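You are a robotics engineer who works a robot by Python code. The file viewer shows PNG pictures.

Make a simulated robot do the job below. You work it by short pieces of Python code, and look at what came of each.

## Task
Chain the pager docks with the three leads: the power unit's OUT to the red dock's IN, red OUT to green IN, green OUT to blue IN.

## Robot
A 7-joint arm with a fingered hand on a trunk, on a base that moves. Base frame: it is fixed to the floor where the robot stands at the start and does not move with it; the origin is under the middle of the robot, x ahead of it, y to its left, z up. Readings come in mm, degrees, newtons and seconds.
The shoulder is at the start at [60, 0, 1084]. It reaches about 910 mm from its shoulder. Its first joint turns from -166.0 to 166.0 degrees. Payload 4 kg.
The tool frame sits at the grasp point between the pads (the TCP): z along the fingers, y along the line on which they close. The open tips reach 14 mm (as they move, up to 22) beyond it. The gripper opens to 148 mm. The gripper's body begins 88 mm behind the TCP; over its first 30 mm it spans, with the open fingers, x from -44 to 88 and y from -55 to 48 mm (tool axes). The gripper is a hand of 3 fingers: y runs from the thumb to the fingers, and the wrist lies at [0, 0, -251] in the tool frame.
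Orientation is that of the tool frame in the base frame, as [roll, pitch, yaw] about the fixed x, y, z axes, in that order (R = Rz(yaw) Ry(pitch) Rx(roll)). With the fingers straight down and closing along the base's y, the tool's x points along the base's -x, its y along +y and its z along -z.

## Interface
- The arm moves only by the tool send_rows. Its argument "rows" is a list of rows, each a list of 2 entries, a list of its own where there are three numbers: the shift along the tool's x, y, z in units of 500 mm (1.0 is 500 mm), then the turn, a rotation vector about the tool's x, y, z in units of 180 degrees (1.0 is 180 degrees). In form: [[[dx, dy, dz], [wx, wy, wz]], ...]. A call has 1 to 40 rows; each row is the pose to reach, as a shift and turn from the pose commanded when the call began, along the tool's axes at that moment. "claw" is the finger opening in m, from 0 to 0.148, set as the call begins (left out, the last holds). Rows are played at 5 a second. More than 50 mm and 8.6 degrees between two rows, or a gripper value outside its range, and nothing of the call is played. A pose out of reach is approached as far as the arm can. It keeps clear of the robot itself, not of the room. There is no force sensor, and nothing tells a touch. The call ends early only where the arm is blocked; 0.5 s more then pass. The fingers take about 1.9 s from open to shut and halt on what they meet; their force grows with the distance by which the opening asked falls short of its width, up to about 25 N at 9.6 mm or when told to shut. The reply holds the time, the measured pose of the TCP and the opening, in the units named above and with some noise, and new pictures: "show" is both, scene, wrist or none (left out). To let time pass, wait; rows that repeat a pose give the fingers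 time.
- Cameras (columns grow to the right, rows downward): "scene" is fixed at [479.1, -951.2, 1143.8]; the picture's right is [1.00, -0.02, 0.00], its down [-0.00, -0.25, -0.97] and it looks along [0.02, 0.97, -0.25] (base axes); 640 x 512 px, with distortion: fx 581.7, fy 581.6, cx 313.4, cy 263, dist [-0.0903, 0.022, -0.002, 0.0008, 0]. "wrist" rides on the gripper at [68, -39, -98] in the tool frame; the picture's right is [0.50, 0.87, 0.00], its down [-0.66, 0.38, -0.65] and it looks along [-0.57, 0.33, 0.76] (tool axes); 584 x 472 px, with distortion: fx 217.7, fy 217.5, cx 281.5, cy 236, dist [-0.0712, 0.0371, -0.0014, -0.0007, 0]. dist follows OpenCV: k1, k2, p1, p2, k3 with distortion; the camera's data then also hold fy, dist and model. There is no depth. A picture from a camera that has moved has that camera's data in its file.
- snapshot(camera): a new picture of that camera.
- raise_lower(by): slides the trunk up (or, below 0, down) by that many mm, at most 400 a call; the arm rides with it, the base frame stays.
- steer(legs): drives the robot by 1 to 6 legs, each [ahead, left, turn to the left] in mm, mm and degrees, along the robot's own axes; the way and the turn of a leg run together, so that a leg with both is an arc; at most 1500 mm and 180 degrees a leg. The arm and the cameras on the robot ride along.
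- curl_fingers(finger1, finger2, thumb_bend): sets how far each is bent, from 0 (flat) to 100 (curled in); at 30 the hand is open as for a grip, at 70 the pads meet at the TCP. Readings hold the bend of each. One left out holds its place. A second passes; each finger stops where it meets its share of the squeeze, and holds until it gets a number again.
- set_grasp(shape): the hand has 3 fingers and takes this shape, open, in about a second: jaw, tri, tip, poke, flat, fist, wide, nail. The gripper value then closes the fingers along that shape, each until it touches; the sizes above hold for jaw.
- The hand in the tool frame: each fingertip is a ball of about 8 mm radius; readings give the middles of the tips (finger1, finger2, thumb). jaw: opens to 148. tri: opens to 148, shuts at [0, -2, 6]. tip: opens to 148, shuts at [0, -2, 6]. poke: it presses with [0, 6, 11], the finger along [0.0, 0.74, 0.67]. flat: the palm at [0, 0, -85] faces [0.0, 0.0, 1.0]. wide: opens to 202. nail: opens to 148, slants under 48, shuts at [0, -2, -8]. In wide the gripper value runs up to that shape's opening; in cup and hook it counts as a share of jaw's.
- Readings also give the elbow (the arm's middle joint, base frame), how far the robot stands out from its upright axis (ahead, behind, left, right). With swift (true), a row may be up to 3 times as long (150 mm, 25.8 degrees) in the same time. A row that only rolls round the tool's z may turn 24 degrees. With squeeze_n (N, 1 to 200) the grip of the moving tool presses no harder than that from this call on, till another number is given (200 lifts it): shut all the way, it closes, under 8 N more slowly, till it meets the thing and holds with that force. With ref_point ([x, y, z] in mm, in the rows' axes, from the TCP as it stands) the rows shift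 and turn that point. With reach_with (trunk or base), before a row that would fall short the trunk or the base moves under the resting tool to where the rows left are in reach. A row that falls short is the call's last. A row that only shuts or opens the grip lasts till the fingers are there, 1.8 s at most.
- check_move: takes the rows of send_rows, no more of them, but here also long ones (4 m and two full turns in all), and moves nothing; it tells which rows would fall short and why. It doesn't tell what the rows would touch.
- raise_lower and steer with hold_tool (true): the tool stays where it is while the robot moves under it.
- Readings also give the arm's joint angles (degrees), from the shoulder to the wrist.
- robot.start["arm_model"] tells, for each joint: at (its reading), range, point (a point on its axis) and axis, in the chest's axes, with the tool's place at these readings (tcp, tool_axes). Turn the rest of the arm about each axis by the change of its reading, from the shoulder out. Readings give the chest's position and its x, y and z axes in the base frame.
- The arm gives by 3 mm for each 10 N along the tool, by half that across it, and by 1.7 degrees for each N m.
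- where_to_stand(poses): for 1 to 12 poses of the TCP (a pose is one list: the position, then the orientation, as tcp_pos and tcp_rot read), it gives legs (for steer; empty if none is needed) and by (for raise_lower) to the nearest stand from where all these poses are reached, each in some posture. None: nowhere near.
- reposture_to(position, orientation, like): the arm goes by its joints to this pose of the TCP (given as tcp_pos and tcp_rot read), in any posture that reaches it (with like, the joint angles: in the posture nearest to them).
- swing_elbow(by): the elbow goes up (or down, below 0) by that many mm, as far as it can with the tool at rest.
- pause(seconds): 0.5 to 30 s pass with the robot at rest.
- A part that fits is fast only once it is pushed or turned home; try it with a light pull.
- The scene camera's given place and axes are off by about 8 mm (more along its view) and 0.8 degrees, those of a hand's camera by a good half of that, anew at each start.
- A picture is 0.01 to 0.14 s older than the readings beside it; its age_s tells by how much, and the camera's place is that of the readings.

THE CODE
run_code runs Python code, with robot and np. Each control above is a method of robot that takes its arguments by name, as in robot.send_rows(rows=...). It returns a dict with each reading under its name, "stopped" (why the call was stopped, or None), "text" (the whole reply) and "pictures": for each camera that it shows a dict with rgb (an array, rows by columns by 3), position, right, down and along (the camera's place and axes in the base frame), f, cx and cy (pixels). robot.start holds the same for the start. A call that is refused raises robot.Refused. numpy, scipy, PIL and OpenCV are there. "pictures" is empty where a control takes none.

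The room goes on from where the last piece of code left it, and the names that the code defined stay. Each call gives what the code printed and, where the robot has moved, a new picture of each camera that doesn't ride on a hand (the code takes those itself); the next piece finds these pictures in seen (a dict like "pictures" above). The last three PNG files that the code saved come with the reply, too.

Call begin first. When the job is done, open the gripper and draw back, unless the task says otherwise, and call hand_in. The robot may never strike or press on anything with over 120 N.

Request:
begin()

```text
The code runs in /workdir/runs/start0.
t: 0.0
tcp_pos: [217.7, -250.3, 1137.6]
tcp_rot: [-180.0, 0.1, 180.0]
finger_gap: 148.1
shape: jaw
bend: [30.0, 30.0, 30.0]
fingertips: [[71.3, 41.1, 6.3], [-71.7, 41.4, 5.8], [0.4, -81.7, 5.5]]
joint angles: [-8.6, -20.3, -51.3, 112.9, -16.0, 80.5, -128.1]
elbow: [-27.5, -43.3, 1406.0]
trunk travel left (down, up): [-519.0, 71.0]
robot x, y, heading: [1.8, 0.3, -0.2]
stands out: [302.0, 285.0, 324.0, 342.0]
chest position: [-0.3, 0.2, 1083.8]
chest axes: [[1.0, 0.0, 0.0], [0.0, 1.0, 0.0], [0.0, 0.0, 1.0]]
at 0 s; pictures: scene
```

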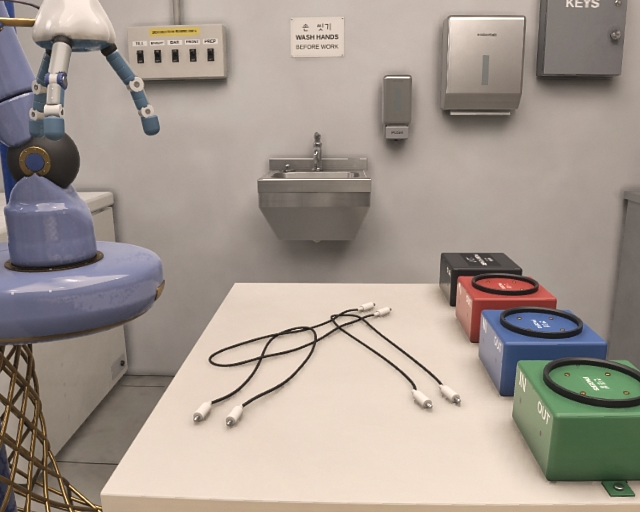

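```python
print(robot.start.keys())
for k,v in robot.start.items():
    if k not in('pictures','text'): print(k,v)
r=robot.snapshot(camera='wrist')
print(r['text'])
p=r['pictures']['wrist']
print({k:v for k,v in p.items() if k!='rgb'})
from PIL import Image
Image.fromarray(p['rgb']).save('w.png')
s=robot.start['pictures']['scene']
print({k:v for k,v in s.items() if k!='rgb'})
Image.fromarray(s['rgb']).resize((1280,1024),Image.LANCZOS).save('s.png')
```

```text
dict_keys(['stopped', 'text', 't', 'tcp_pos', 'tcp_rot', 'finger_gap', 'shape', 'bend', 'fingertips', 'joint angles', 'elbow', 'trunk travel left (down, up)', 'robot x, y, heading', 'stands out', 'chest position', 'chest axes', 'pictures', 'arm_model'])
stopped None
t 0.0
tcp_pos [217.7, -250.3, 1137.6]
tcp_rot [-180.0, 0.1, 180.0]
finger_gap 148.1
shape jaw
bend [30.0, 30.0, 30.0]
fingertips [[71.3, 41.1, 6.3], [-71.7, 41.4, 5.8], [0.4, -81.7, 5.5]]
joint angles [-8.6, -20.3, -51.3, 112.9, -16.0, 80.5, -128.1]
elbow [-27.5, -43.3, 1406.0]
trunk travel left (down, up) [-519.0, 71.0]
robot x, y, heading [1.8, 0.3, -0.2]
stands out [302.0, 285.0, 324.0, 342.0]
chest position [-0.3, 0.2, 1083.8]
chest axes [[1.0, 0.0, 0.0], [0.0, 1.0, 0.0], [0.0, 0.0, 1.0]]
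arm_model {'at': [-8.62, -20.35, -51.25, 112.9, -15.96, 80.55, -128.13], 'range': [[-164.0, 164.0], [-84.0, 118.0], [-147.0, 147.0], [2.0, 147.0], [-164.0, 164.0], [-115.0, 115.0], [-172.0, 172.0]], 'point': [[60.0, 0.0, -161.7], [60.1, 0.0, 0.2], [25.3, -5.3, 94.9], [-30.2, -42.5, 323.7], [48.4, -117.0, 341.4], [219.1, -250.9, 305.2], [219.1, -250.9, 235.2]], 'axis': [[0.0, 0.0, -1.0], [-0.1498, 0.9887, 0.0], [-0.3437, -0.0521, 0.9376], [0.6293, 0.7283, 0.2711], [0.7759, -0.6091, -0.1644], [0.6175, 0.7866, 0.0], [-0.0001, 0.0001, -1.0]], 'slides': [False, False, False, False, False, False, False], 'tcp': [219.0, -250.9, 54.5], 'tool_axes': [[-1.0, 0.0001, 0.0001], [0.0001, 1.0, 0.0001], [-0.0001, 0.0001, -1.0]]}
taken
{'position': array([ 149.8, -290. , 1235.5]), 'right': array([-0.5009,  0.8655, -0.0011]), 'down': array([0.6551, 0.3801, 0.6529]), 'along': array([ 0.5655,  0.3263, -0.7575]), 'f': 217.7, 'cx': 281.5, 'cy': 236.0, 'fy': 217.5, 'dist': array([-0.0712,  0.0371, -0.0014, -0.0007,  0.    ]), 'model': 'radial', 'age_s': 0.046}
{'position': array([ 479.1, -951.2, 1143.8]), 'right': array([ 0.9998, -0.0187,  0.    ]), 'down': array([-0.0046, -0.2478, -0.9688]), 'along': array([ 0.0182,  0.9686, -0.2478]), 'f': 581.7, 'cx': 313.4, 'cy': 263.0, 'fy': 581.6, 'dist': array([-0.0903,  0.022 , -0.002 ,  0.0008,  0.    ]), 'model': 'radial', 'age_s': 0.039}
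at 0 s; pictures: w.png, s.png
```

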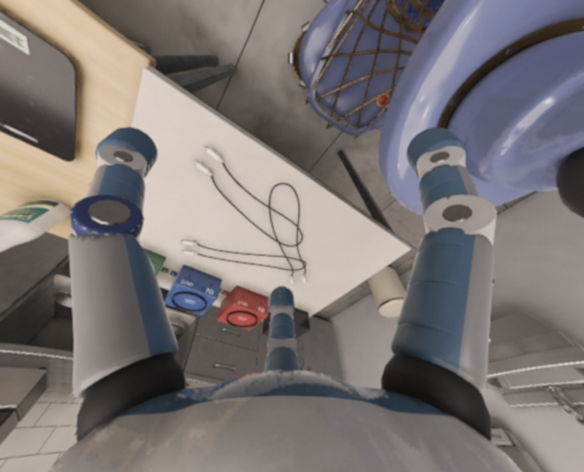

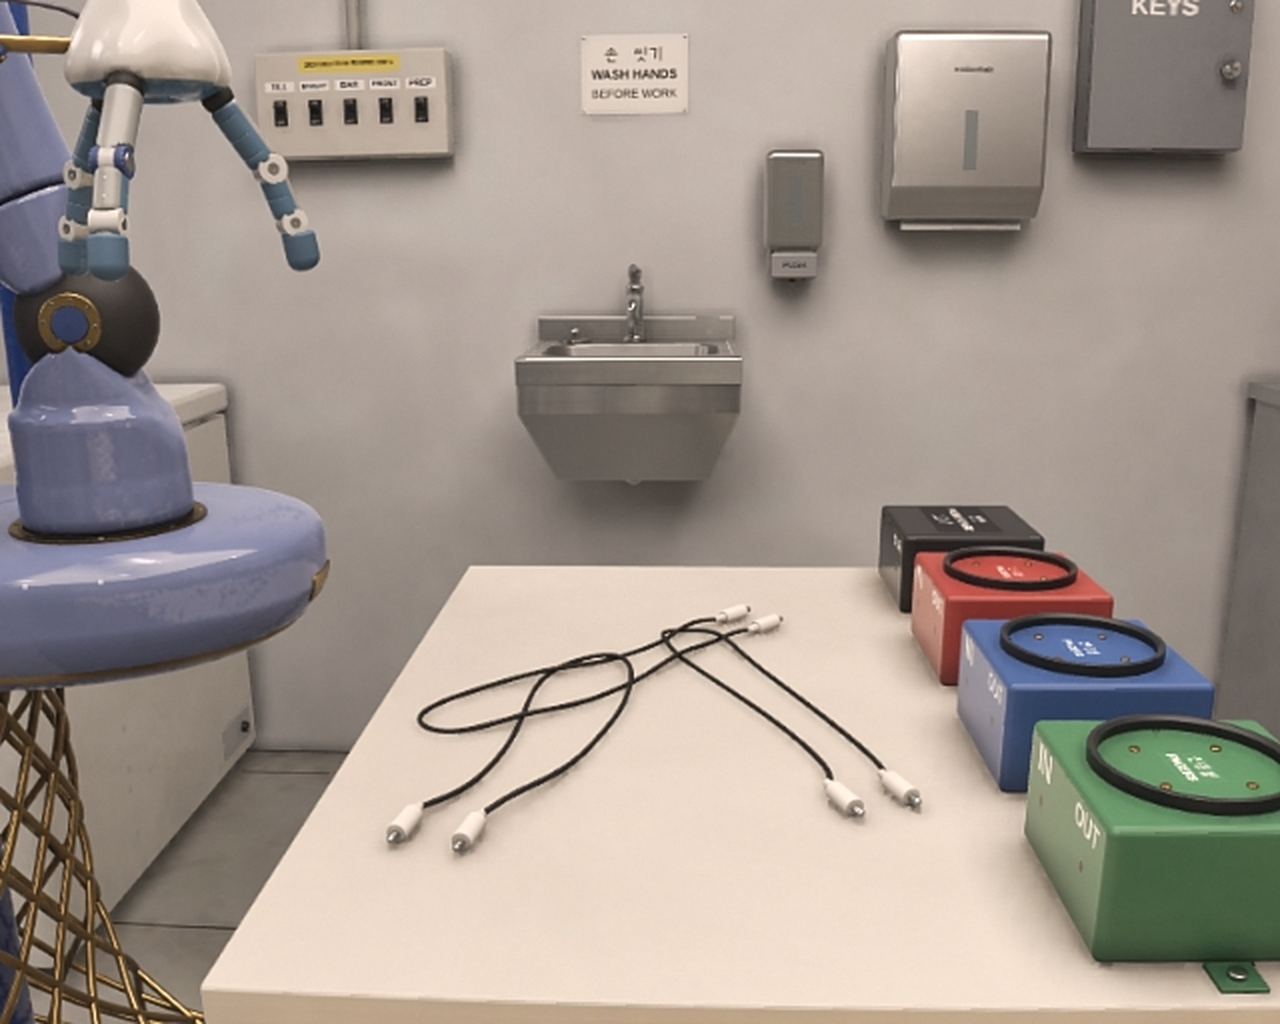

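```python
import cv2, time, pickle
from PIL import Image, ImageDraw
from scipy.spatial.transform import Rotation as Rot
from scipy.optimize import least_squares
np.set_printoptions(precision=1,suppress=True,linewidth=160)
def Kof(p): return np.array([[p['f'],0,p['cx']],[0,p['fy'],p['cy']],[0,0,1.]])
def Rc(p): 
    M=np.array([p['right'],p['down'],p['along']],float).T
    u,s,vt=np.linalg.svd(M); return u@vt
def ray(p,uv):
    n=cv2.undistortPointsIter(np.array(uv,float).reshape(1,1,2),Kof(p),np.array(p['dist'],float),None,None,(3,100,1e-9)).ravel()
    d=Rc(p)@np.array([n[0],n[1],1.]); return np.array(p['position'],float),d/np.linalg.norm(d)
def proj(p,X):
    X=np.atleast_2d(np.array(X,float)); Xc=(X-p['position'])@Rc(p)
    uv,_=cv2.projectPoints(Xc,np.zeros(3),np.zeros(3),Kof(p),np.array(p['dist'],float)); return uv.reshape(-1,2).squeeze()
def onz(p,uv,z):
    o,d=ray(p,uv); return o+d*(z-o[2])/d[2]
def tri(obs):
    A=np.zeros((3,3));b=np.zeros(3)
    for p,uv in obs:
        o,d=ray(p,uv);M=np.eye(3)-np.outer(d,d);A+=M;b+=M@o
    X=np.linalg.solve(A,b)
    return X,[np.round(proj(p,X)-np.array(uv),1) for p,uv in obs]
S0=robot.start['pictures']['scene'];W0=p
print(tri([(S0,(102,495)),(W0,(147,67))]))
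print(tri([(S0,(235,283)),(W0,(410,248))]))
print(tri([(S0,(203,411)),(W0,(215,155))]))
print(tri([(S0,(235,415)),(W0,(203,168))]))
print(tri([(S0,(423,399)),(W0,(190,244))]))
def crop(p,box,sc=4,name='c.png',marks=None,grid=True):
    im=Image.fromarray(p['rgb']).crop(box); im=im.resize((im.width*sc,im.height*sc),Image.BICUBIC)
    d=ImageDraw.Draw(im)
    if grid:
        st=10 if sc>=6 else 20
        for u in range((box[0]//st+1)*st,box[2],st):
            x=(u-box[0]+.5)*sc; d.line([(x,0),(x,8)],fill=(255,255,0)); d.text((x+2,8),str(u),fill=(255,255,0))
        for v in range((box[1]//st+1)*st,box[3],st):
            y=(v-box[1]+.5)*sc; d.line([(0,y),(8,y)],fill=(255,255,0)); d.text((10,y-5),str(v),fill=(255,255,0))
    if marks is not None:
        for u,v in np.atleast_2d(marks):
            x=(u-box[0]+.5)*sc;y=(v-box[1]+.5)*sc
            d.line([(x-5,y),(x+5,y)],fill=(255,0,255));d.line([(x,y-5),(x,y+5)],fill=(255,0,255))
    im.save(name)
crop(S0,(180,280,480,440),4,'c.png')
crop(S0,(420,230,640,512),4,'d.png')
```

```text
(array([ 279.2, -473.1,  788.8]), [array([-4.1,  1.3]), array([0.7, 3. ])])
(array([333.7, 242.6, 794.8]), [array([-0.1,  0.1]), array([-0. ,  0.1])])
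(array([ 357. , -326.1,  800.6]), [array([-1.4,  0.8]), array([-0.,  1.])])
(array([ 396.2, -338.8,  801.7]), [array([-1.9,  1.3]), array([-0. ,  1.3])])
(array([ 625.6, -305.8,  803.3]), [array([-0.8,  0.9]), array([-0.1,  0.5])])
at 0 s; pictures: c.png, d.png
```

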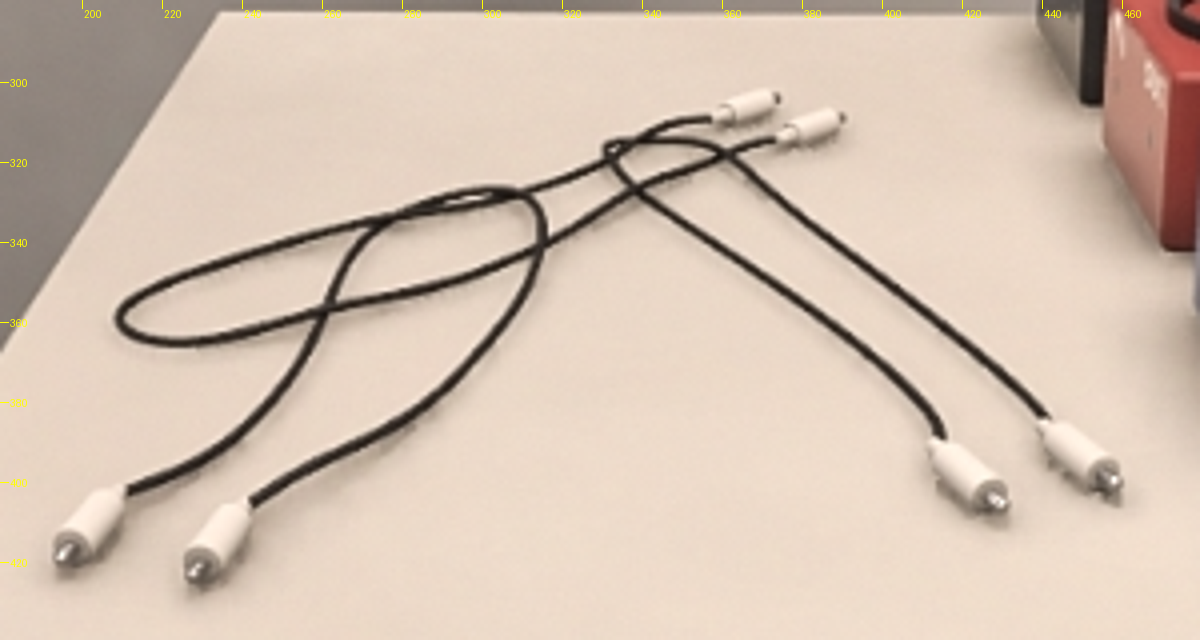

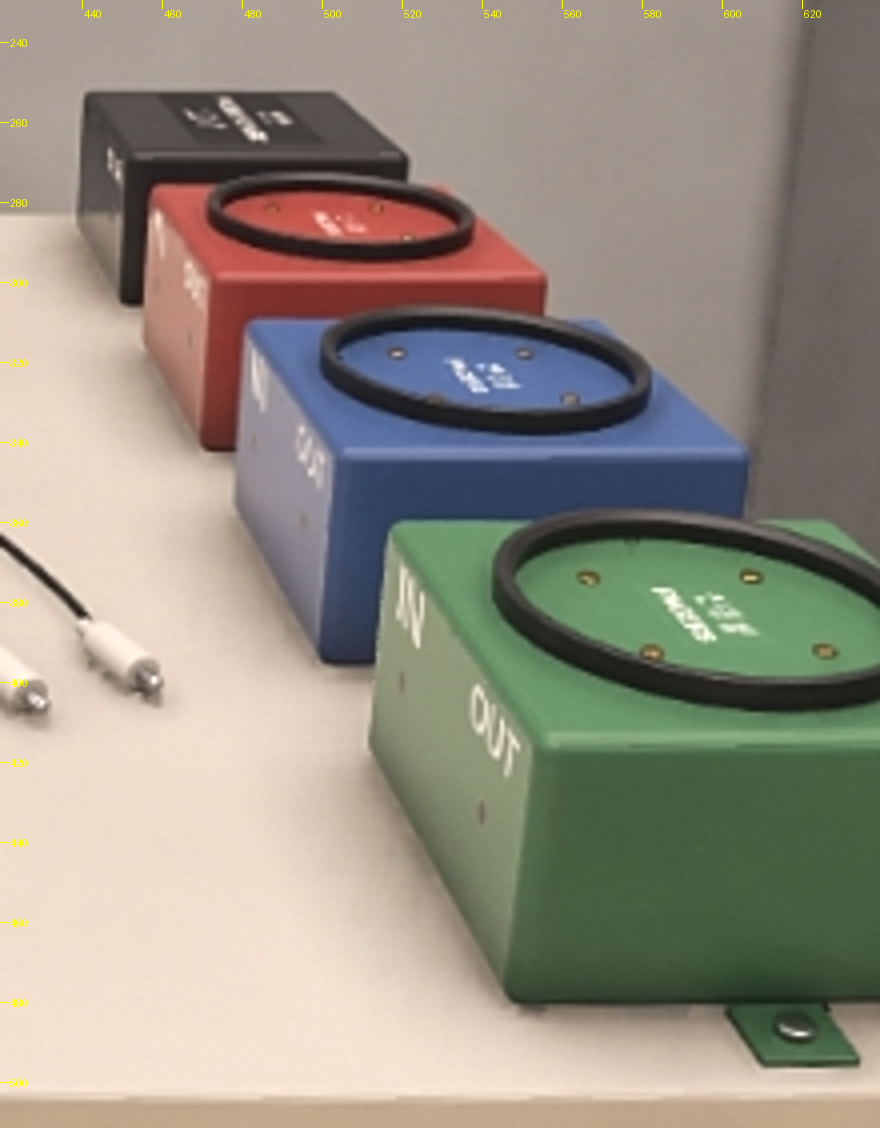

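```python
def RofE(e): return Rot.from_euler('xyz',e,degrees=True).as_matrix()
def EofR(R): return Rot.from_matrix(R).as_euler('xyz',degrees=True)
class St: pass
st=St(); st.p=np.array([217.7,-250.3,1137.6]); st.R=RofE([-180,0,180]); st.last=robot.start
def brief(r):
    print('t',r['t'],'pos',r['tcp_pos'],'rot',r['tcp_rot'],'gap',r['finger_gap'],'stop',r['stopped'],'J',r['joint angles'])
def hold(n=1,**kw):
    r=robot.send_rows(rows=[[[0,0,0],[0,0,0]]]*n,**kw); st.last=r; return r
for sh in ['jaw','tip','nail','tri']:
    r=robot.set_grasp(shape=sh)
    for c in [0.06,0.04,0.025,0.013,0.0]:
        r=hold(5,claw=c)
        print(sh,c,r['finger_gap'],r['bend'],r['fingertips'])
    if sh in('jaw','nail'):
        q=robot.snapshot(camera='wrist')['pictures']['wrist']; Image.fromarray(q['rgb']).save(sh+'.png')
print(r['text'])
for uv in [(102,495),(235,283),(640,503),(437,283)]: print(onz(S0,uv,793))
for uv in [(439,284),(450,305),(456,316),(470,341),(478,356),(500,394),(512,416),(547,479)]: print(onz(S0,uv,793))
```

```text
jaw 0.06 59.1 [54.0, 54.0, 54.0] [[32.1, 18.5, 6.0], [-32.4, 18.9, 6.7], [0.1, -37.9, 6.2]]
jaw 0.04 41.1 [59.0, 59.0, 59.0] [[23.6, 13.8, 6.4], [-23.8, 13.1, 5.8], [-0.2, -28.7, 6.0]]
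jaw 0.025 24.7 [63.0, 63.0, 64.0] [[17.7, 9.7, 6.1], [-17.6, 10.7, 6.1], [-0.1, -19.4, 6.0]]
jaw 0.013 13.6 [67.0, 67.0, 66.0] [[12.1, 7.2, 7.0], [-11.8, 7.2, 5.9], [0.1, -14.5, 5.7]]
jaw 0.0 0.3 [71.0, 71.0, 70.0] [[4.7, 4.3, 5.8], [-5.8, 4.2, 6.2], [0.3, -5.4, 5.7]]
tip 0.06 59.1 [54.0, 54.0, 54.0] [[33.7, 19.4, 5.6], [-32.9, 19.0, 6.5], [-0.5, -38.0, 6.1]]
tip 0.04 38.8 [59.0, 59.0, 59.0] [[24.5, 14.0, 5.7], [-24.1, 14.2, 6.2], [-0.1, -27.4, 5.6]]
tip 0.025 25.3 [64.0, 64.0, 63.0] [[17.1, 9.9, 6.2], [-17.3, 9.9, 6.5], [0.3, -20.7, 5.7]]
tip 0.013 13.9 [67.0, 67.0, 66.0] [[11.6, 6.6, 5.3], [-13.4, 7.0, 6.0], [0.1, -14.1, 5.9]]
tip 0.0 0.0 [71.0, 71.0, 70.0] [[5.0, 4.0, 6.0], [-5.4, 4.3, 6.0], [0.1, -4.3, 6.3]]
nail 0.06 59.1 [55.0, 55.0, 45.0] [[34.2, 19.1, -0.7], [-32.6, 18.8, -0.8], [-0.5, -38.7, -1.0]]
nail 0.04 39.4 [63.0, 63.0, 52.0] [[23.8, 13.7, -7.5], [-23.2, 13.4, -8.1], [-0.1, -27.4, -8.2]]
nail 0.025 24.4 [69.0, 69.0, 56.0] [[17.5, 10.2, -7.9], [-18.2, 9.8, -7.8], [-0.6, -19.4, -8.6]]
nail 0.013 13.0 [72.0, 72.0, 60.0] [[12.4, 7.7, -8.5], [-12.9, 7.0, -7.8], [-0.2, -13.5, -8.1]]
nail 0.0 0.0 [75.0, 75.0, 65.0] [[4.9, 3.9, -7.9], [-5.1, 2.8, -7.7], [0.4, -5.0, -7.5]]
tri 0.06 61.7 [54.0, 54.0, 53.0] [[32.3, 18.8, 4.8], [-33.3, 19.4, 4.1], [0.1, -37.7, 4.9]]
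tri 0.04 39.4 [59.0, 59.0, 59.0] [[23.7, 13.7, 6.4], [-24.1, 14.2, 5.2], [-0.2, -27.9, 6.0]]
tri 0.025 26.1 [63.0, 63.0, 63.0] [[18.4, 9.6, 5.7], [-16.8, 9.6, 5.8], [-0.1, -20.6, 6.1]]
tri 0.013 12.7 [67.0, 67.0, 66.0] [[12.2, 7.0, 6.2], [-13.2, 7.0, 6.1], [-0.6, -14.8, 5.7]]
tri 0.0 0.0 [71.0, 71.0, 70.0] [[4.4, 2.7, 5.8], [-4.2, 2.9, 6.7], [0.3, -5.8, 5.4]]
t: 43.4
tcp_pos: [217.7, -250.3, 1137.6]
tcp_rot: [-180.0, 0.1, 180.0]
finger_gap: 0.0
shape: tri
bend: [71.0, 71.0, 70.0]
fingertips: [[4.4, 2.7, 5.8], [-4.2, 2.9, 6.7], [0.3, -5.8, 5.4]]
joint angles: [-8.6, -20.3, -51.3, 112.9, -16.0, 80.5, -128.1]
elbow: [-27.5, -43.3, 1406.0]
joints allow a turn about the tool's z of: [320.0, -90.0]
trunk travel left (down, up): [-519.0, 71.0]
robot x, y, heading: [1.8, 0.3, -0.2]
stands out: [272.0, 285.0, 324.0, 311.0]
chest position: [-0.2, 0.2, 1083.8]
chest axes: [[1.0, 0.0, 0.0], [0.0, 1.0, 0.0], [0.0, 0.0, 1.0]]
[ 284.8 -476.7  793. ]
[333.1 249.4 793. ]
[ 796.  -503.4  793. ]
[767.4 240.8 793. ]
[770.  233.1 793. ]
[758.9  91.7 793. ]
[754.4  29.2 793. ]
[746.5 -90.4 793. ]
[ 741.9 -150.5  793. ]
[ 734.9 -274.3  793. ]
[ 730.7 -332.   793. ]
[ 722.4 -459.8  793. ]
at 43 s; pictures: scene, jaw.png, nail.png
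```

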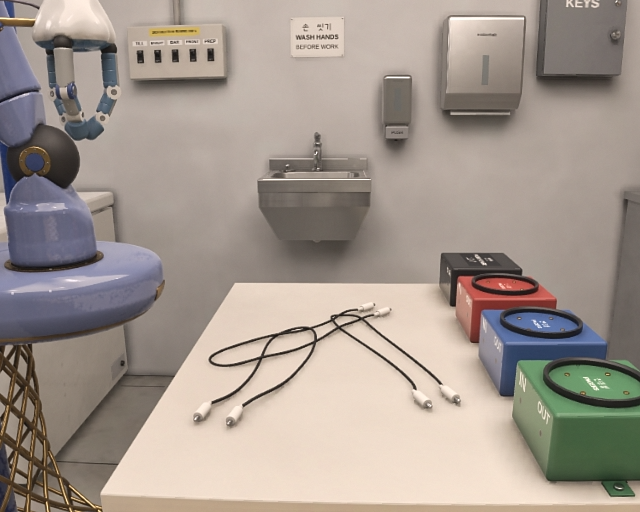

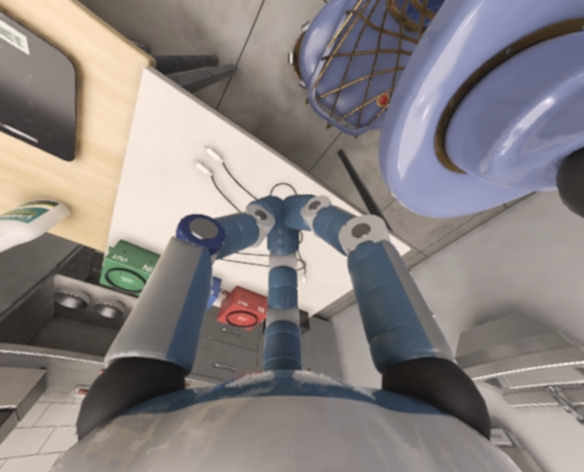

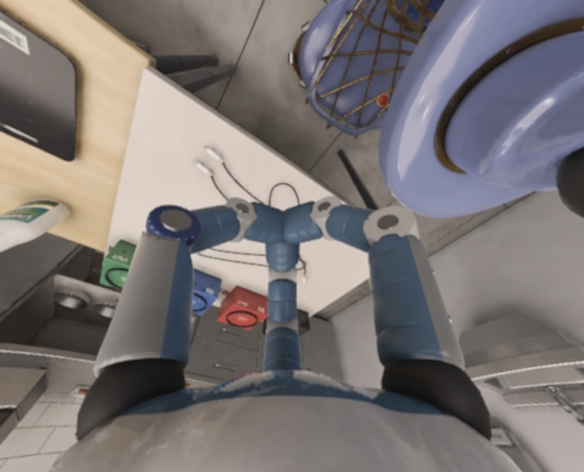

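```python
def mkrows(way,step=30,astep=7):
    rows=[];p0,R0=st.p,st.R;pp,Rp=p0,R0
    for p,R in way:
        p=np.array(p,float)
        rv=Rot.from_matrix(Rp.T@R).as_rotvec()
        n=max(1,int(np.ceil(max(np.linalg.norm(p-pp)/step,np.degrees(np.linalg.norm(rv))/astep)-1e-6)))
        for i in range(1,n+1):
            pi=pp+(p-pp)*i/n;Ri=Rp@Rot.from_rotvec(rv*i/n).as_matrix()
            rows.append((pi,Ri))
        pp,Rp=p,R
    return rows
def rel(rows):
    return [[list(map(float,st.R.T@(p-st.p)/500)),list(map(float,Rot.from_matrix(st.R.T@R).as_rotvec()/np.pi))] for p,R in rows]
def sync(r):
    st.p=np.array(r['tcp_pos'],float);st.R=RofE(r['tcp_rot']);st.last=r
def path(way,step=30,astep=7,quiet=False,**kw):
    rows=mkrows(way,step,astep)
    while rows:
        ch,rows=rows[:40],rows[40:]
        r=robot.send_rows(rows=rel(ch),**kw); st.last=r
        st.p,st.R=ch[-1]
        e=np.array(r['tcp_pos'])-st.p; ea=np.degrees(Rot.from_matrix(st.R.T@RofE(r['tcp_rot'])).magnitude())
        if r['stopped'] or np.linalg.norm(e)>8 or ea>4:
            print('!!',r['stopped'],e,ea); print(r['text']); sync(r); raise RuntimeError('move fell short')
    if not quiet: print('at',r['tcp_pos'],r['tcp_rot'],'err',e,round(ea,2),'gap',r['finger_gap'],'J',r['joint angles'])
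    return r
def go(p,R=None,**kw): return path([(p,st.R if R is None else R)],**kw)
def chk(way):
    r=robot.check_move(rows=rel([(np.array(p,float),R) for p,R in way])); print(r['text']); return r
def Rz(a): return Rot.from_euler('z',a,degrees=True).as_matrix()
def Ry(a): return Rot.from_euler('y',a,degrees=True).as_matrix()
def Rx(a): return Rot.from_euler('x',a,degrees=True).as_matrix()
R0=RofE([180,0,180])
def down(yaw): return Rz(yaw)@R0
PICS={}
def snap(name=None,cam='wrist',sc=2):
    r=robot.snapshot(camera=cam); q=r['pictures'][cam]
    q['tp']=np.array(st.last['tcp_pos'],float); q['tR']=RofE(st.last['tcp_rot']); q['cp']=st.p.copy(); q['cR']=st.R.copy()
    if name:
        PICS[name]=q
        if sc: Image.fromarray(q['rgb']).resize((q['rgb'].shape[1]*sc,q['rgb'].shape[0]*sc),Image.BICUBIC).save(name+'.png')
    return q
robot.set_grasp(shape='wide')
path([((380,-250,1100),down(0)),((450,-230,960),down(-30))])
snap('a1')
go((520,-60,960),down(-30)); snap('a2')
print(robot.snapshot(camera='wrist').keys())
```

```text
at [449.9, -230.9, 959.1] [-179.9, -0.2, 149.9] err [-0.1 -0.9 -0.9] 0.24 gap 201.6 J [-8.8, 34.8, -52.9, 102.1, 31.7, 59.6, -116.1]
at [521.5, -60.1, 958.9] [-179.8, -0.1, 150.0] err [ 1.5 -0.1 -1.1] 0.22 gap 201.6 J [-30.1, 36.2, -51.6, 99.2, 31.8, 60.7, -92.6]
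dict_keys(['stopped', 'text', 'taken', 'pictures'])
at 49 s; pictures: scene, a1.png, a2.png
```

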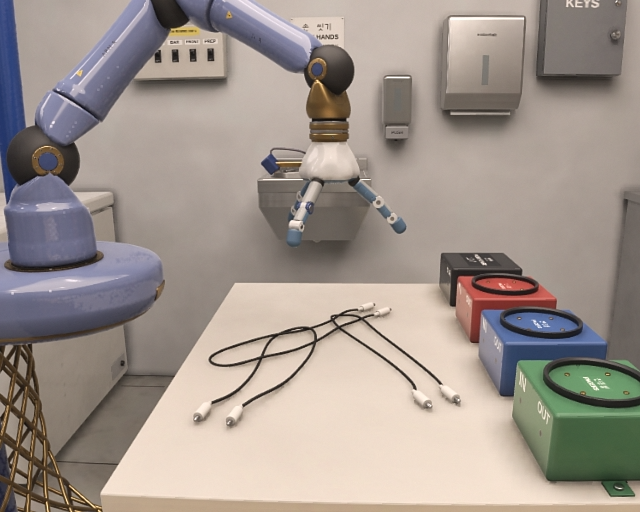

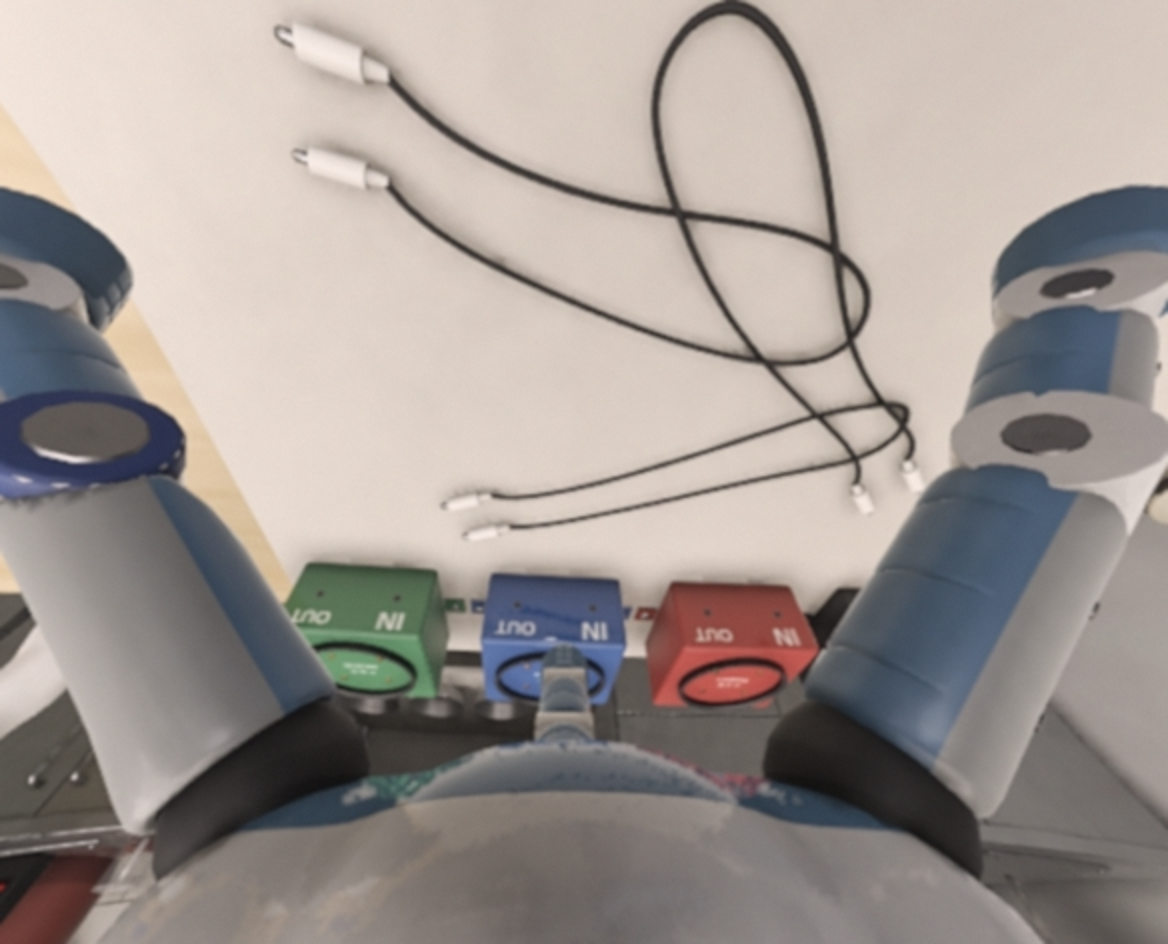

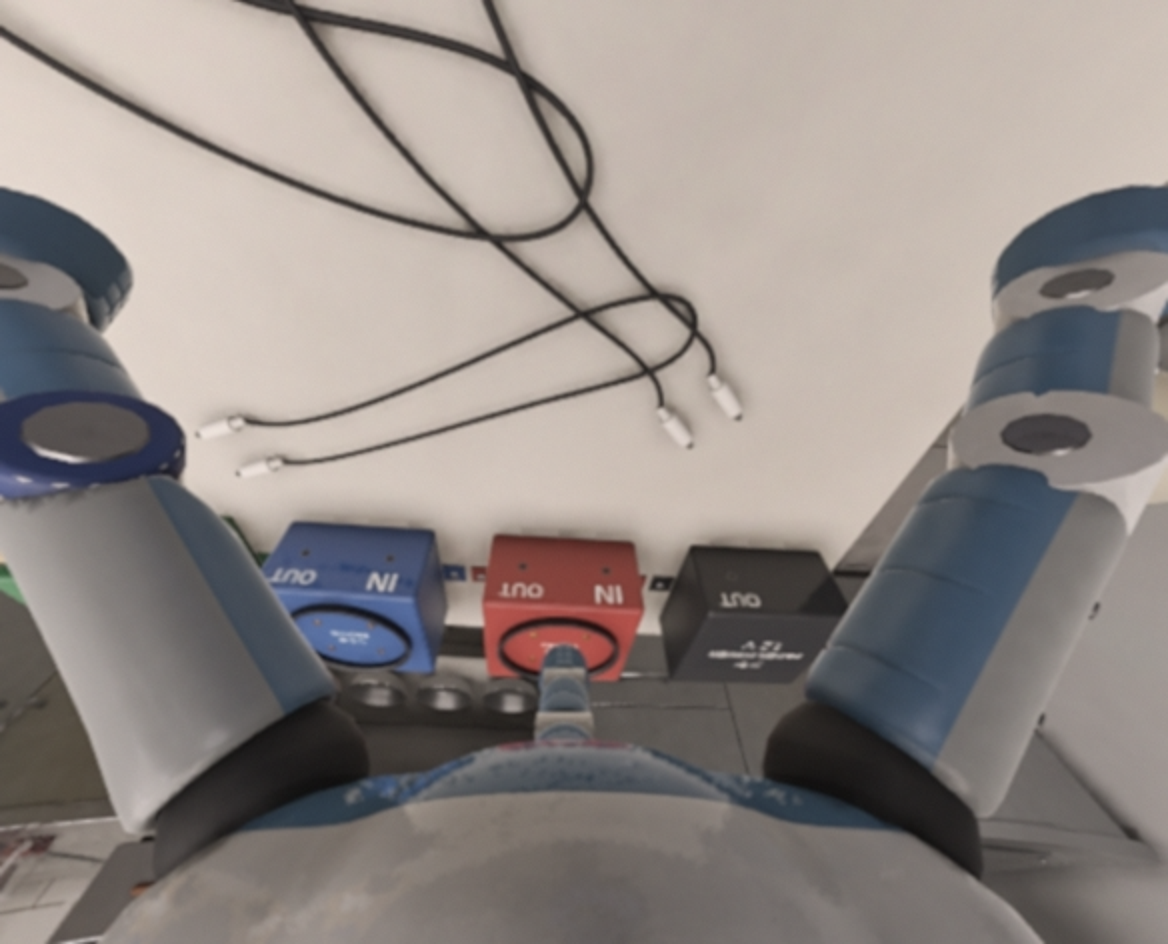

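```python
robot.set_grasp(shape='jaw')
path([((440,-335,930),down(-30)),((420,-335,835),down(-30))]); hold(2)
snap('b1')
go((400,-300,840),down(-75)); hold(2)
snap('b2')
path([((400,-300,880),down(-75)),((600,-300,860),down(-30))]); hold(2)
snap('b3')
```

```text
at [422.0, -335.9, 834.0] [-179.9, -0.2, 150.1] err [ 2.  -0.9 -1. ] 0.25 gap 147.3 J [13.2, 51.3, -42.3, 96.4, 43.1, 50.0, -134.2]
at [400.9, -301.4, 840.8] [179.8, 0.3, 105.0] err [ 0.9 -1.4  0.8] 0.36 gap 147.3 J [3.7, 50.1, -51.1, 106.4, 51.4, 49.7, -96.0]
at [601.2, -300.2, 860.6] [-179.8, -0.3, 150.0] err [ 1.2 -0.2  0.6] 0.36 gap 147.3 J [11.4, 67.2, -42.5, 53.9, 40.9, 71.6, -106.5]
at 59 s; pictures: scene, b1.png, b2.png, b3.png
```

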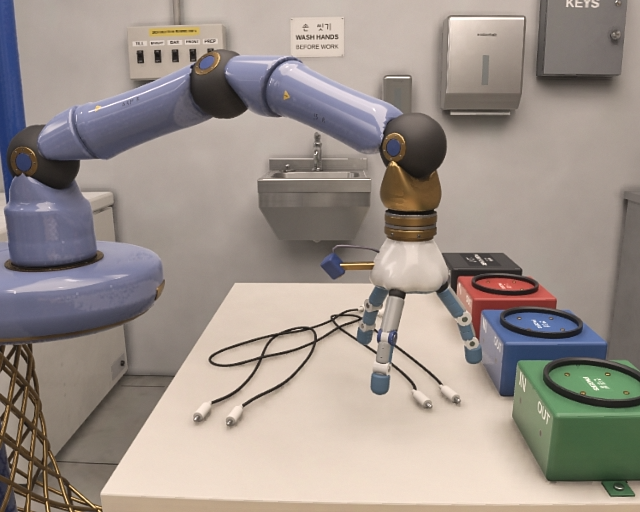

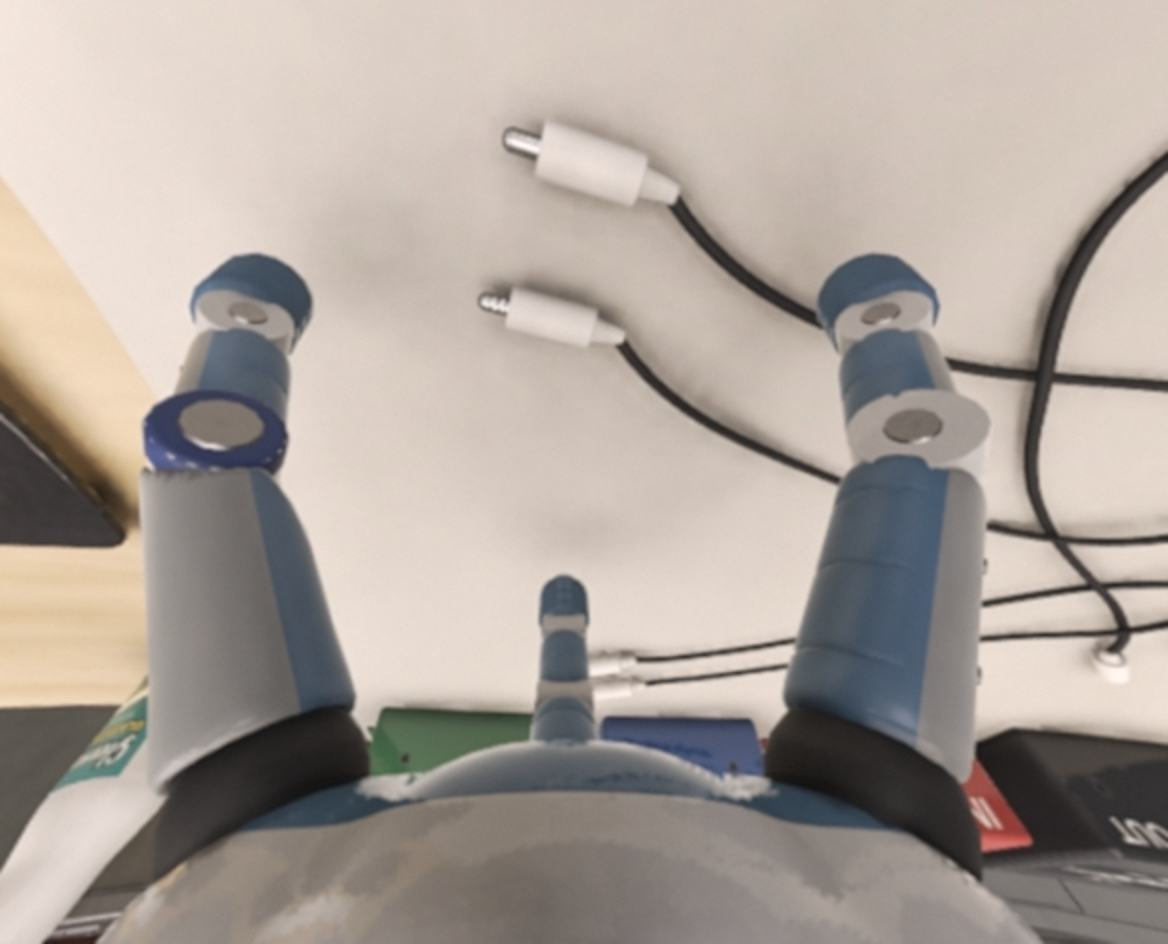

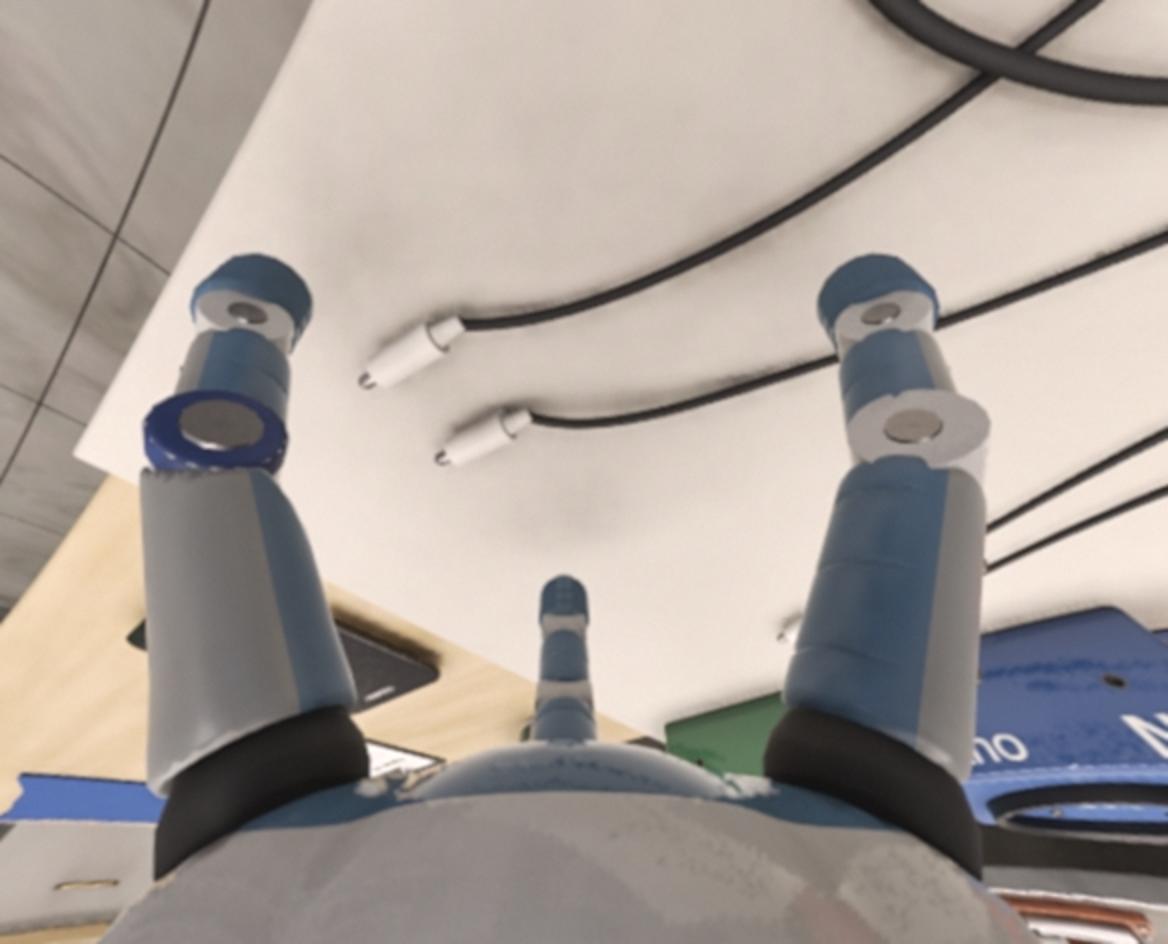

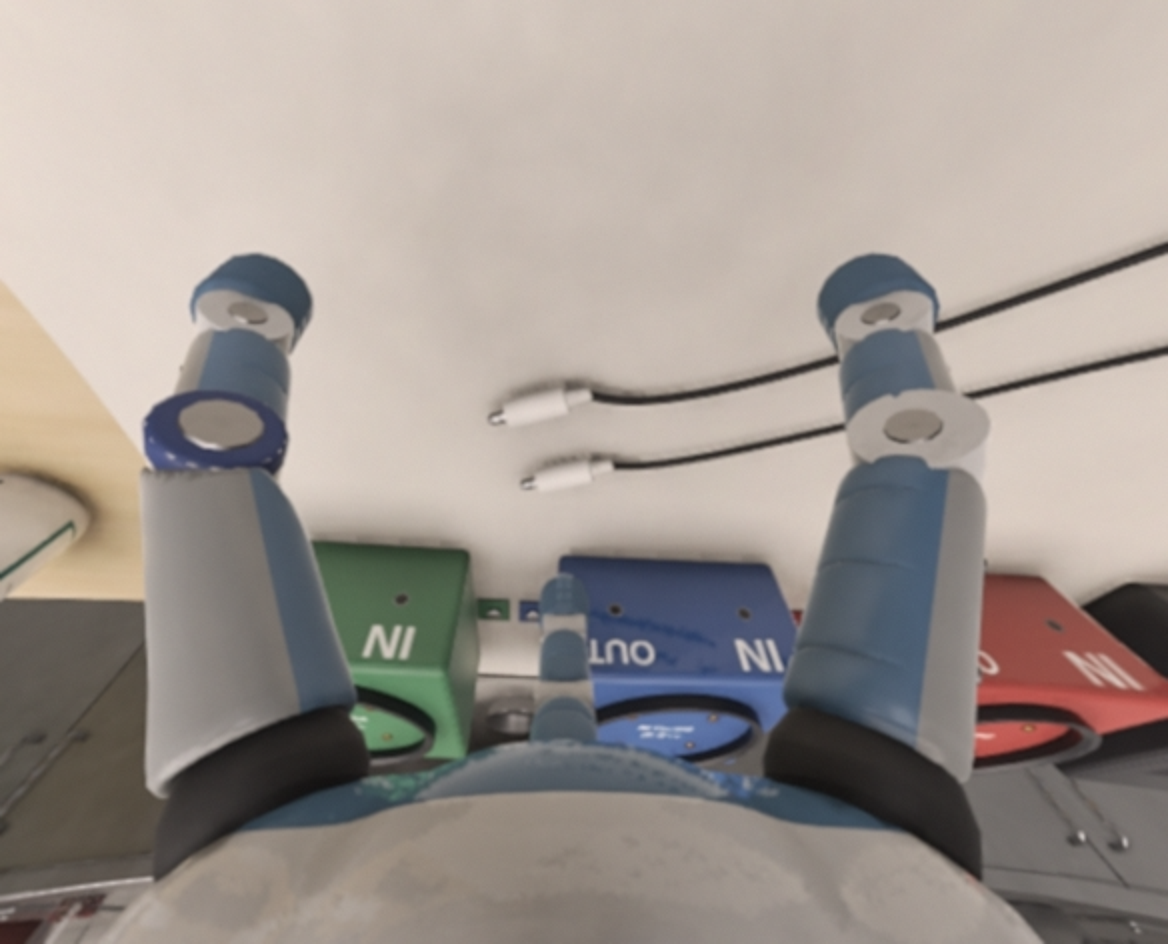

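```python
def h(u,v): return ((u+.5)/2-.5,(v+.5)/2-.5)
b1,b2,b3=PICS['b1'],PICS['b2'],PICS['b3']
print(tri([(b1,h(680,197)),(b2,h(466,324))]))
print(tri([(b1,h(625,340)),(b2,h(533,418))]))
print(tri([(b1,h(502,138)),(b2,h(360,385))]))
z=800
for uv in [(502,138),(540,148),(641,179),(680,197),(546,121),(535,175),(648,154),(633,205),(520,128),(515,155)]: print(uv,onz(b1,h(*uv),z))
crop(b1,(235,45,355,185),8,'c.png')
crop(b2,(170,145,290,245),8,'d.png')
crop(b3,(170,180,400,350),5,'e.png')
```

```text
(array([ 359.6, -304.6,  803.8]), [array([-0.2,  1.6]), array([-0.9, -0.8])])
(array([ 398.4, -315.4,  804.4]), [array([-0.1,  1. ]), array([-0.5, -0.6])])
(array([ 347.1, -349.7,  802.1]), [array([0. , 0.3]), array([-0.1, -0.1])])
(502, 138) [ 347.1 -349.9  800. ]
(540, 148) [ 349.1 -340.6  800. ]
(641, 179) [ 355.5 -314.6  800. ]
(680, 197) [ 359.4 -303.7  800. ]
(546, 121) [ 343.7 -338.9  800. ]
(535, 175) [ 354.8 -342.   800. ]
(648, 154) [ 350.1 -313.4  800. ]
(633, 205) [ 361.4 -316.   800. ]
(520, 128) [ 345.1 -345.3  800. ]
(515, 155) [ 350.5 -346.9  800. ]
at 59 s; pictures: c.png, d.png, e.png
```

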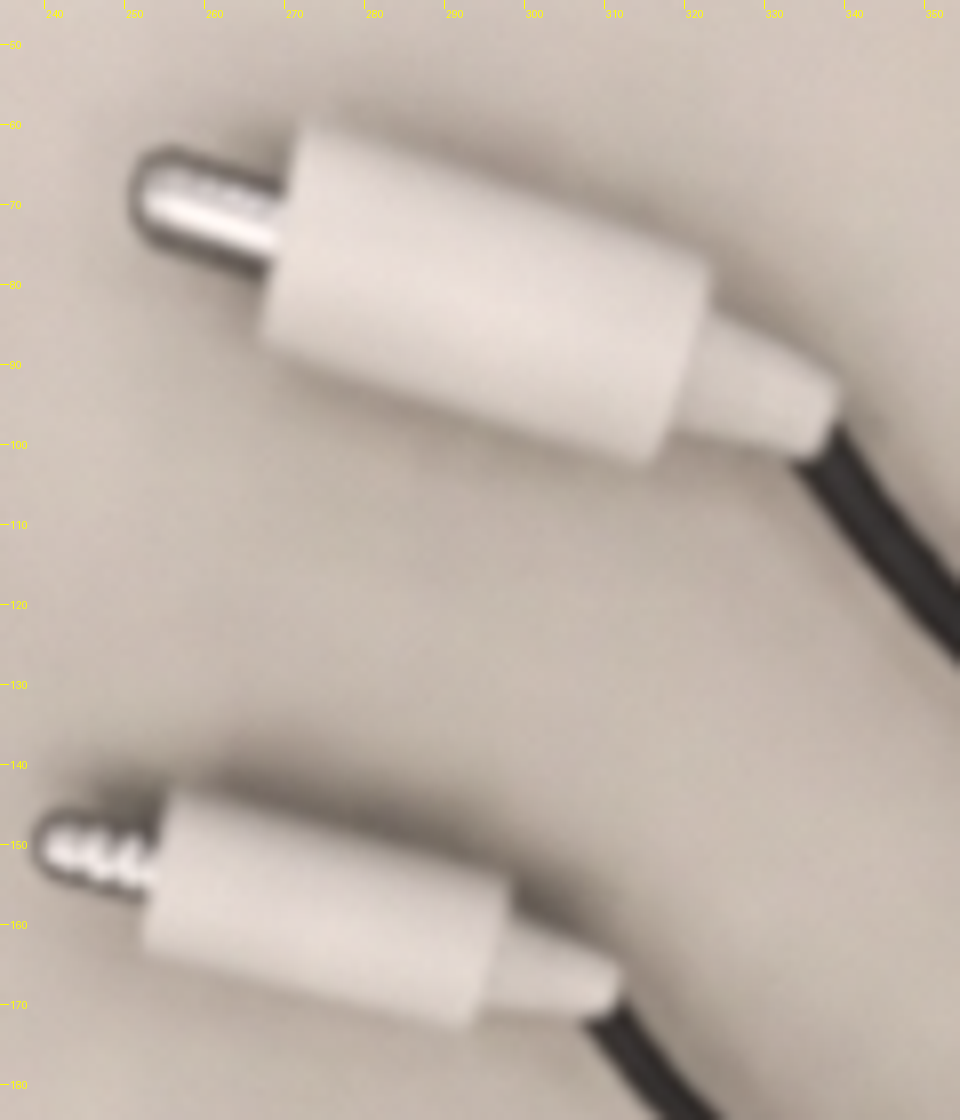

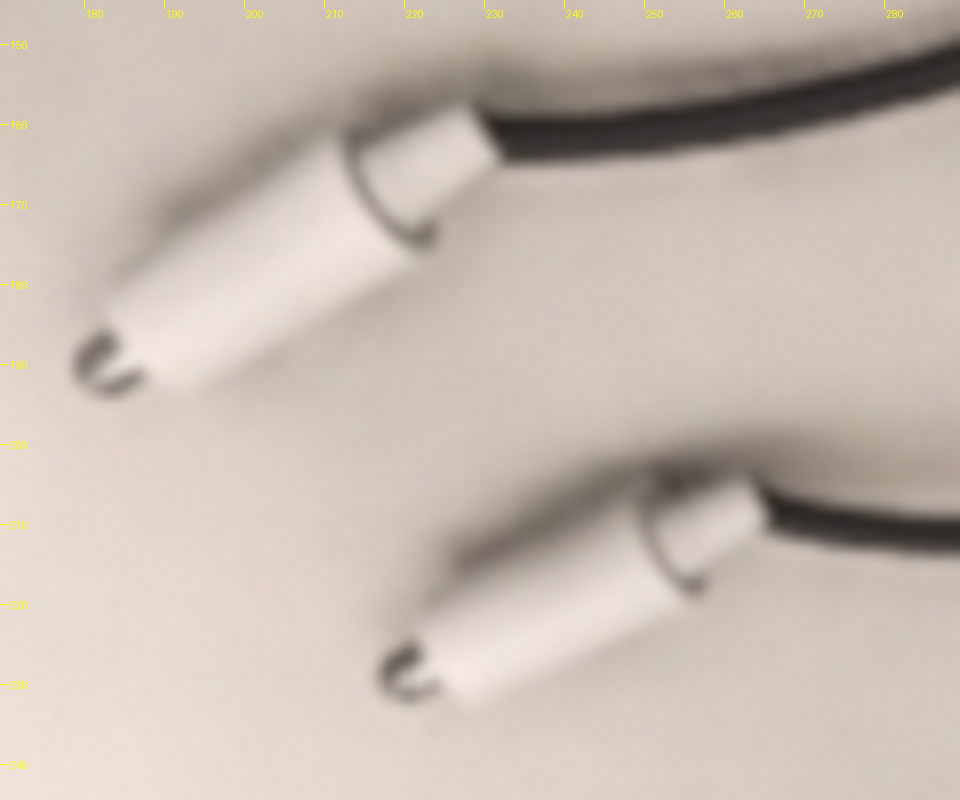

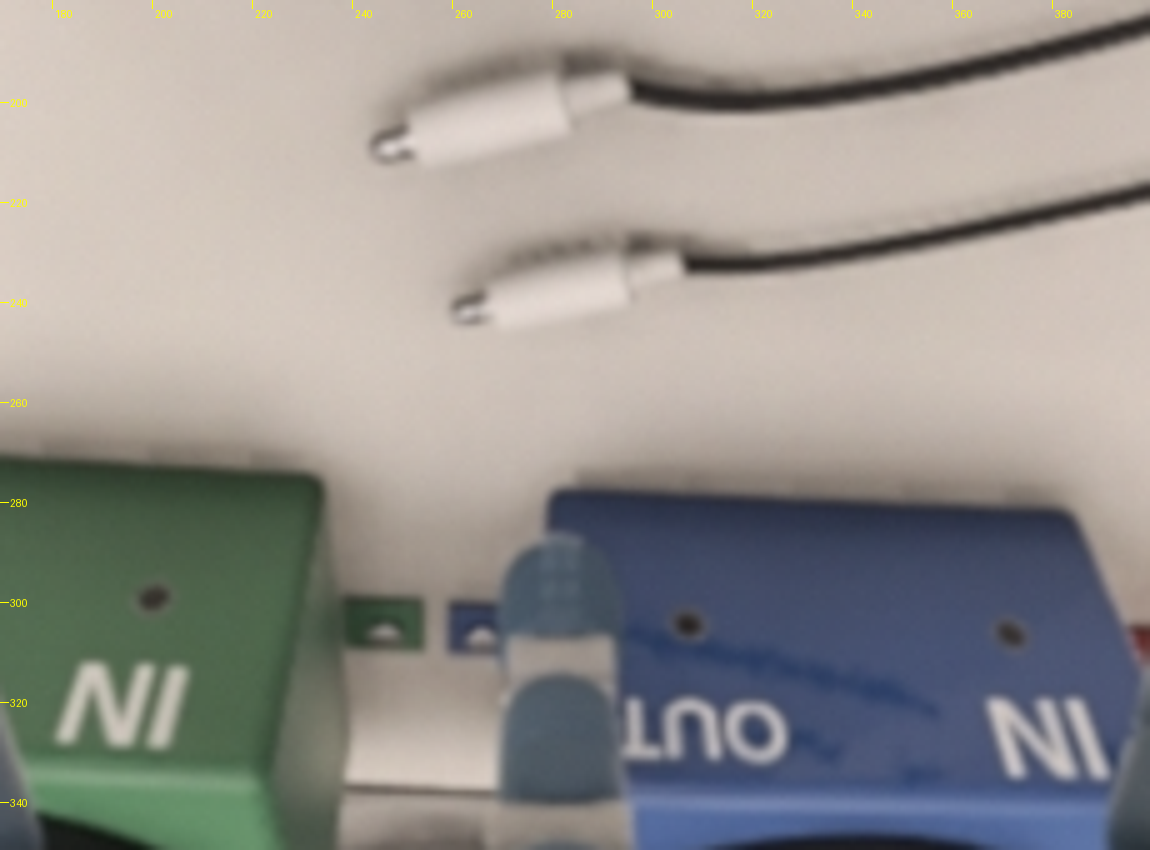

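```python
path([((560,-300,940),down(-30)),((450,-400,1020),down(-30))])
ims=[]
for b in [(65,0,65),(65,10,65),(65,20,65),(55,80,55),(55,90,55),(55,100,55),(60,0,60),(70,0,70),(80,0,80)]:
    r=robot.curl_fingers(finger1=b[0],finger2=b[1],thumb_bend=b[2]); r=robot.pause(seconds=0.8)
    print(b,r['bend'],r['fingertips'],r['finger_gap'])
    q=snap(cam='scene'); ims.append(q['rgb'][60:330,200:420])
    if b==(65,0,65): snap('c1')
r=robot.curl_fingers(finger1=60,finger2=0,thumb_bend=60)
M=np.vstack([np.hstack(ims[i*3:i*3+3]) for i in range(3)])
Image.fromarray(M).resize((M.shape[1]*2,M.shape[0]*2),Image.BICUBIC).save('m.png')
print(r['text'])
```

```text
at [451.2, -400.8, 1019.4] [180.0, -0.1, 150.0] err [ 1.2 -0.8 -0.6] 0.1 gap 147.3 J [20.2, 46.9, -49.2, 67.0, 34.2, 80.2, -125.2]
(65, 0, 65) [65.0, 4.0, 64.0] [[14.7, 9.2, 7.2], [-96.2, 54.4, -12.4], [-0.7, -16.7, 6.8]] 15.1
(65, 10, 65) [65.0, 10.0, 64.0] [[14.7, 9.2, 7.2], [-91.7, 52.3, -7.3], [-0.7, -16.7, 6.8]] 15.1
(65, 20, 65) [65.0, 20.0, 64.0] [[14.7, 9.2, 7.2], [-81.4, 47.1, 0.2], [-0.7, -16.7, 6.8]] 15.1
(55, 80, 55) [55.0, 79.0, 55.0] [[31.3, 18.1, 5.4], [4.9, -3.9, -6.8], [-0.1, -34.9, 6.2]] 46.8
(55, 90, 55) [55.0, 90.0, 57.0] [[31.3, 18.1, 5.4], [15.5, -10.3, -26.8], [0.7, -26.4, -1.4]] 39.6
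(55, 100, 55) [55.0, 100.0, 56.0] [[31.3, 18.1, 5.4], [17.9, -9.8, -44.9], [0.2, -26.4, -1.9]] 39.7
(60, 0, 60) [60.0, 46.0, 60.0] [[23.5, 13.4, 6.6], [-45.2, 25.8, 6.0], [-0.6, -25.7, 5.3]] 30.7
(70, 0, 70) [69.0, 1.0, 70.0] [[8.9, 4.5, 5.7], [-96.7, 55.9, -14.4], [0.5, -8.4, 6.6]] 0.0
(80, 0, 80) [71.0, 0.0, 75.0] [[5.1, 7.8, 2.9], [-96.7, 55.9, -14.4], [-1.1, -0.7, -0.1]] 0.0
t: 79.0
tcp_pos: [451.4, -400.7, 1019.3]
tcp_rot: [-179.9, -0.1, 150.0]
finger_gap: 30.1
shape: fingers
bend: [60.0, 0.0, 60.0]
fingertips: [[22.4, 13.1, 5.6], [-96.7, 55.9, -14.4], [-0.8, -25.3, 5.0]]
joint angles: [20.1, 46.9, -49.3, 67.0, 34.1, 80.2, -125.2]
elbow: [296.5, -114.7, 1296.2]
trunk travel left (down, up): [-519.0, 71.0]
robot x, y, heading: [1.8, 0.3, -0.2]
stands out: [575.0, 285.0, 324.0, 465.0]
chest position: [0.7, -0.3, 1083.5]
chest axes: [[1.0, 0.0, -0.0001], [0.0, 1.0, 0.0], [0.0001, 0.0, 1.0]]
at 79 s; pictures: scene, c1.png, m.png
```

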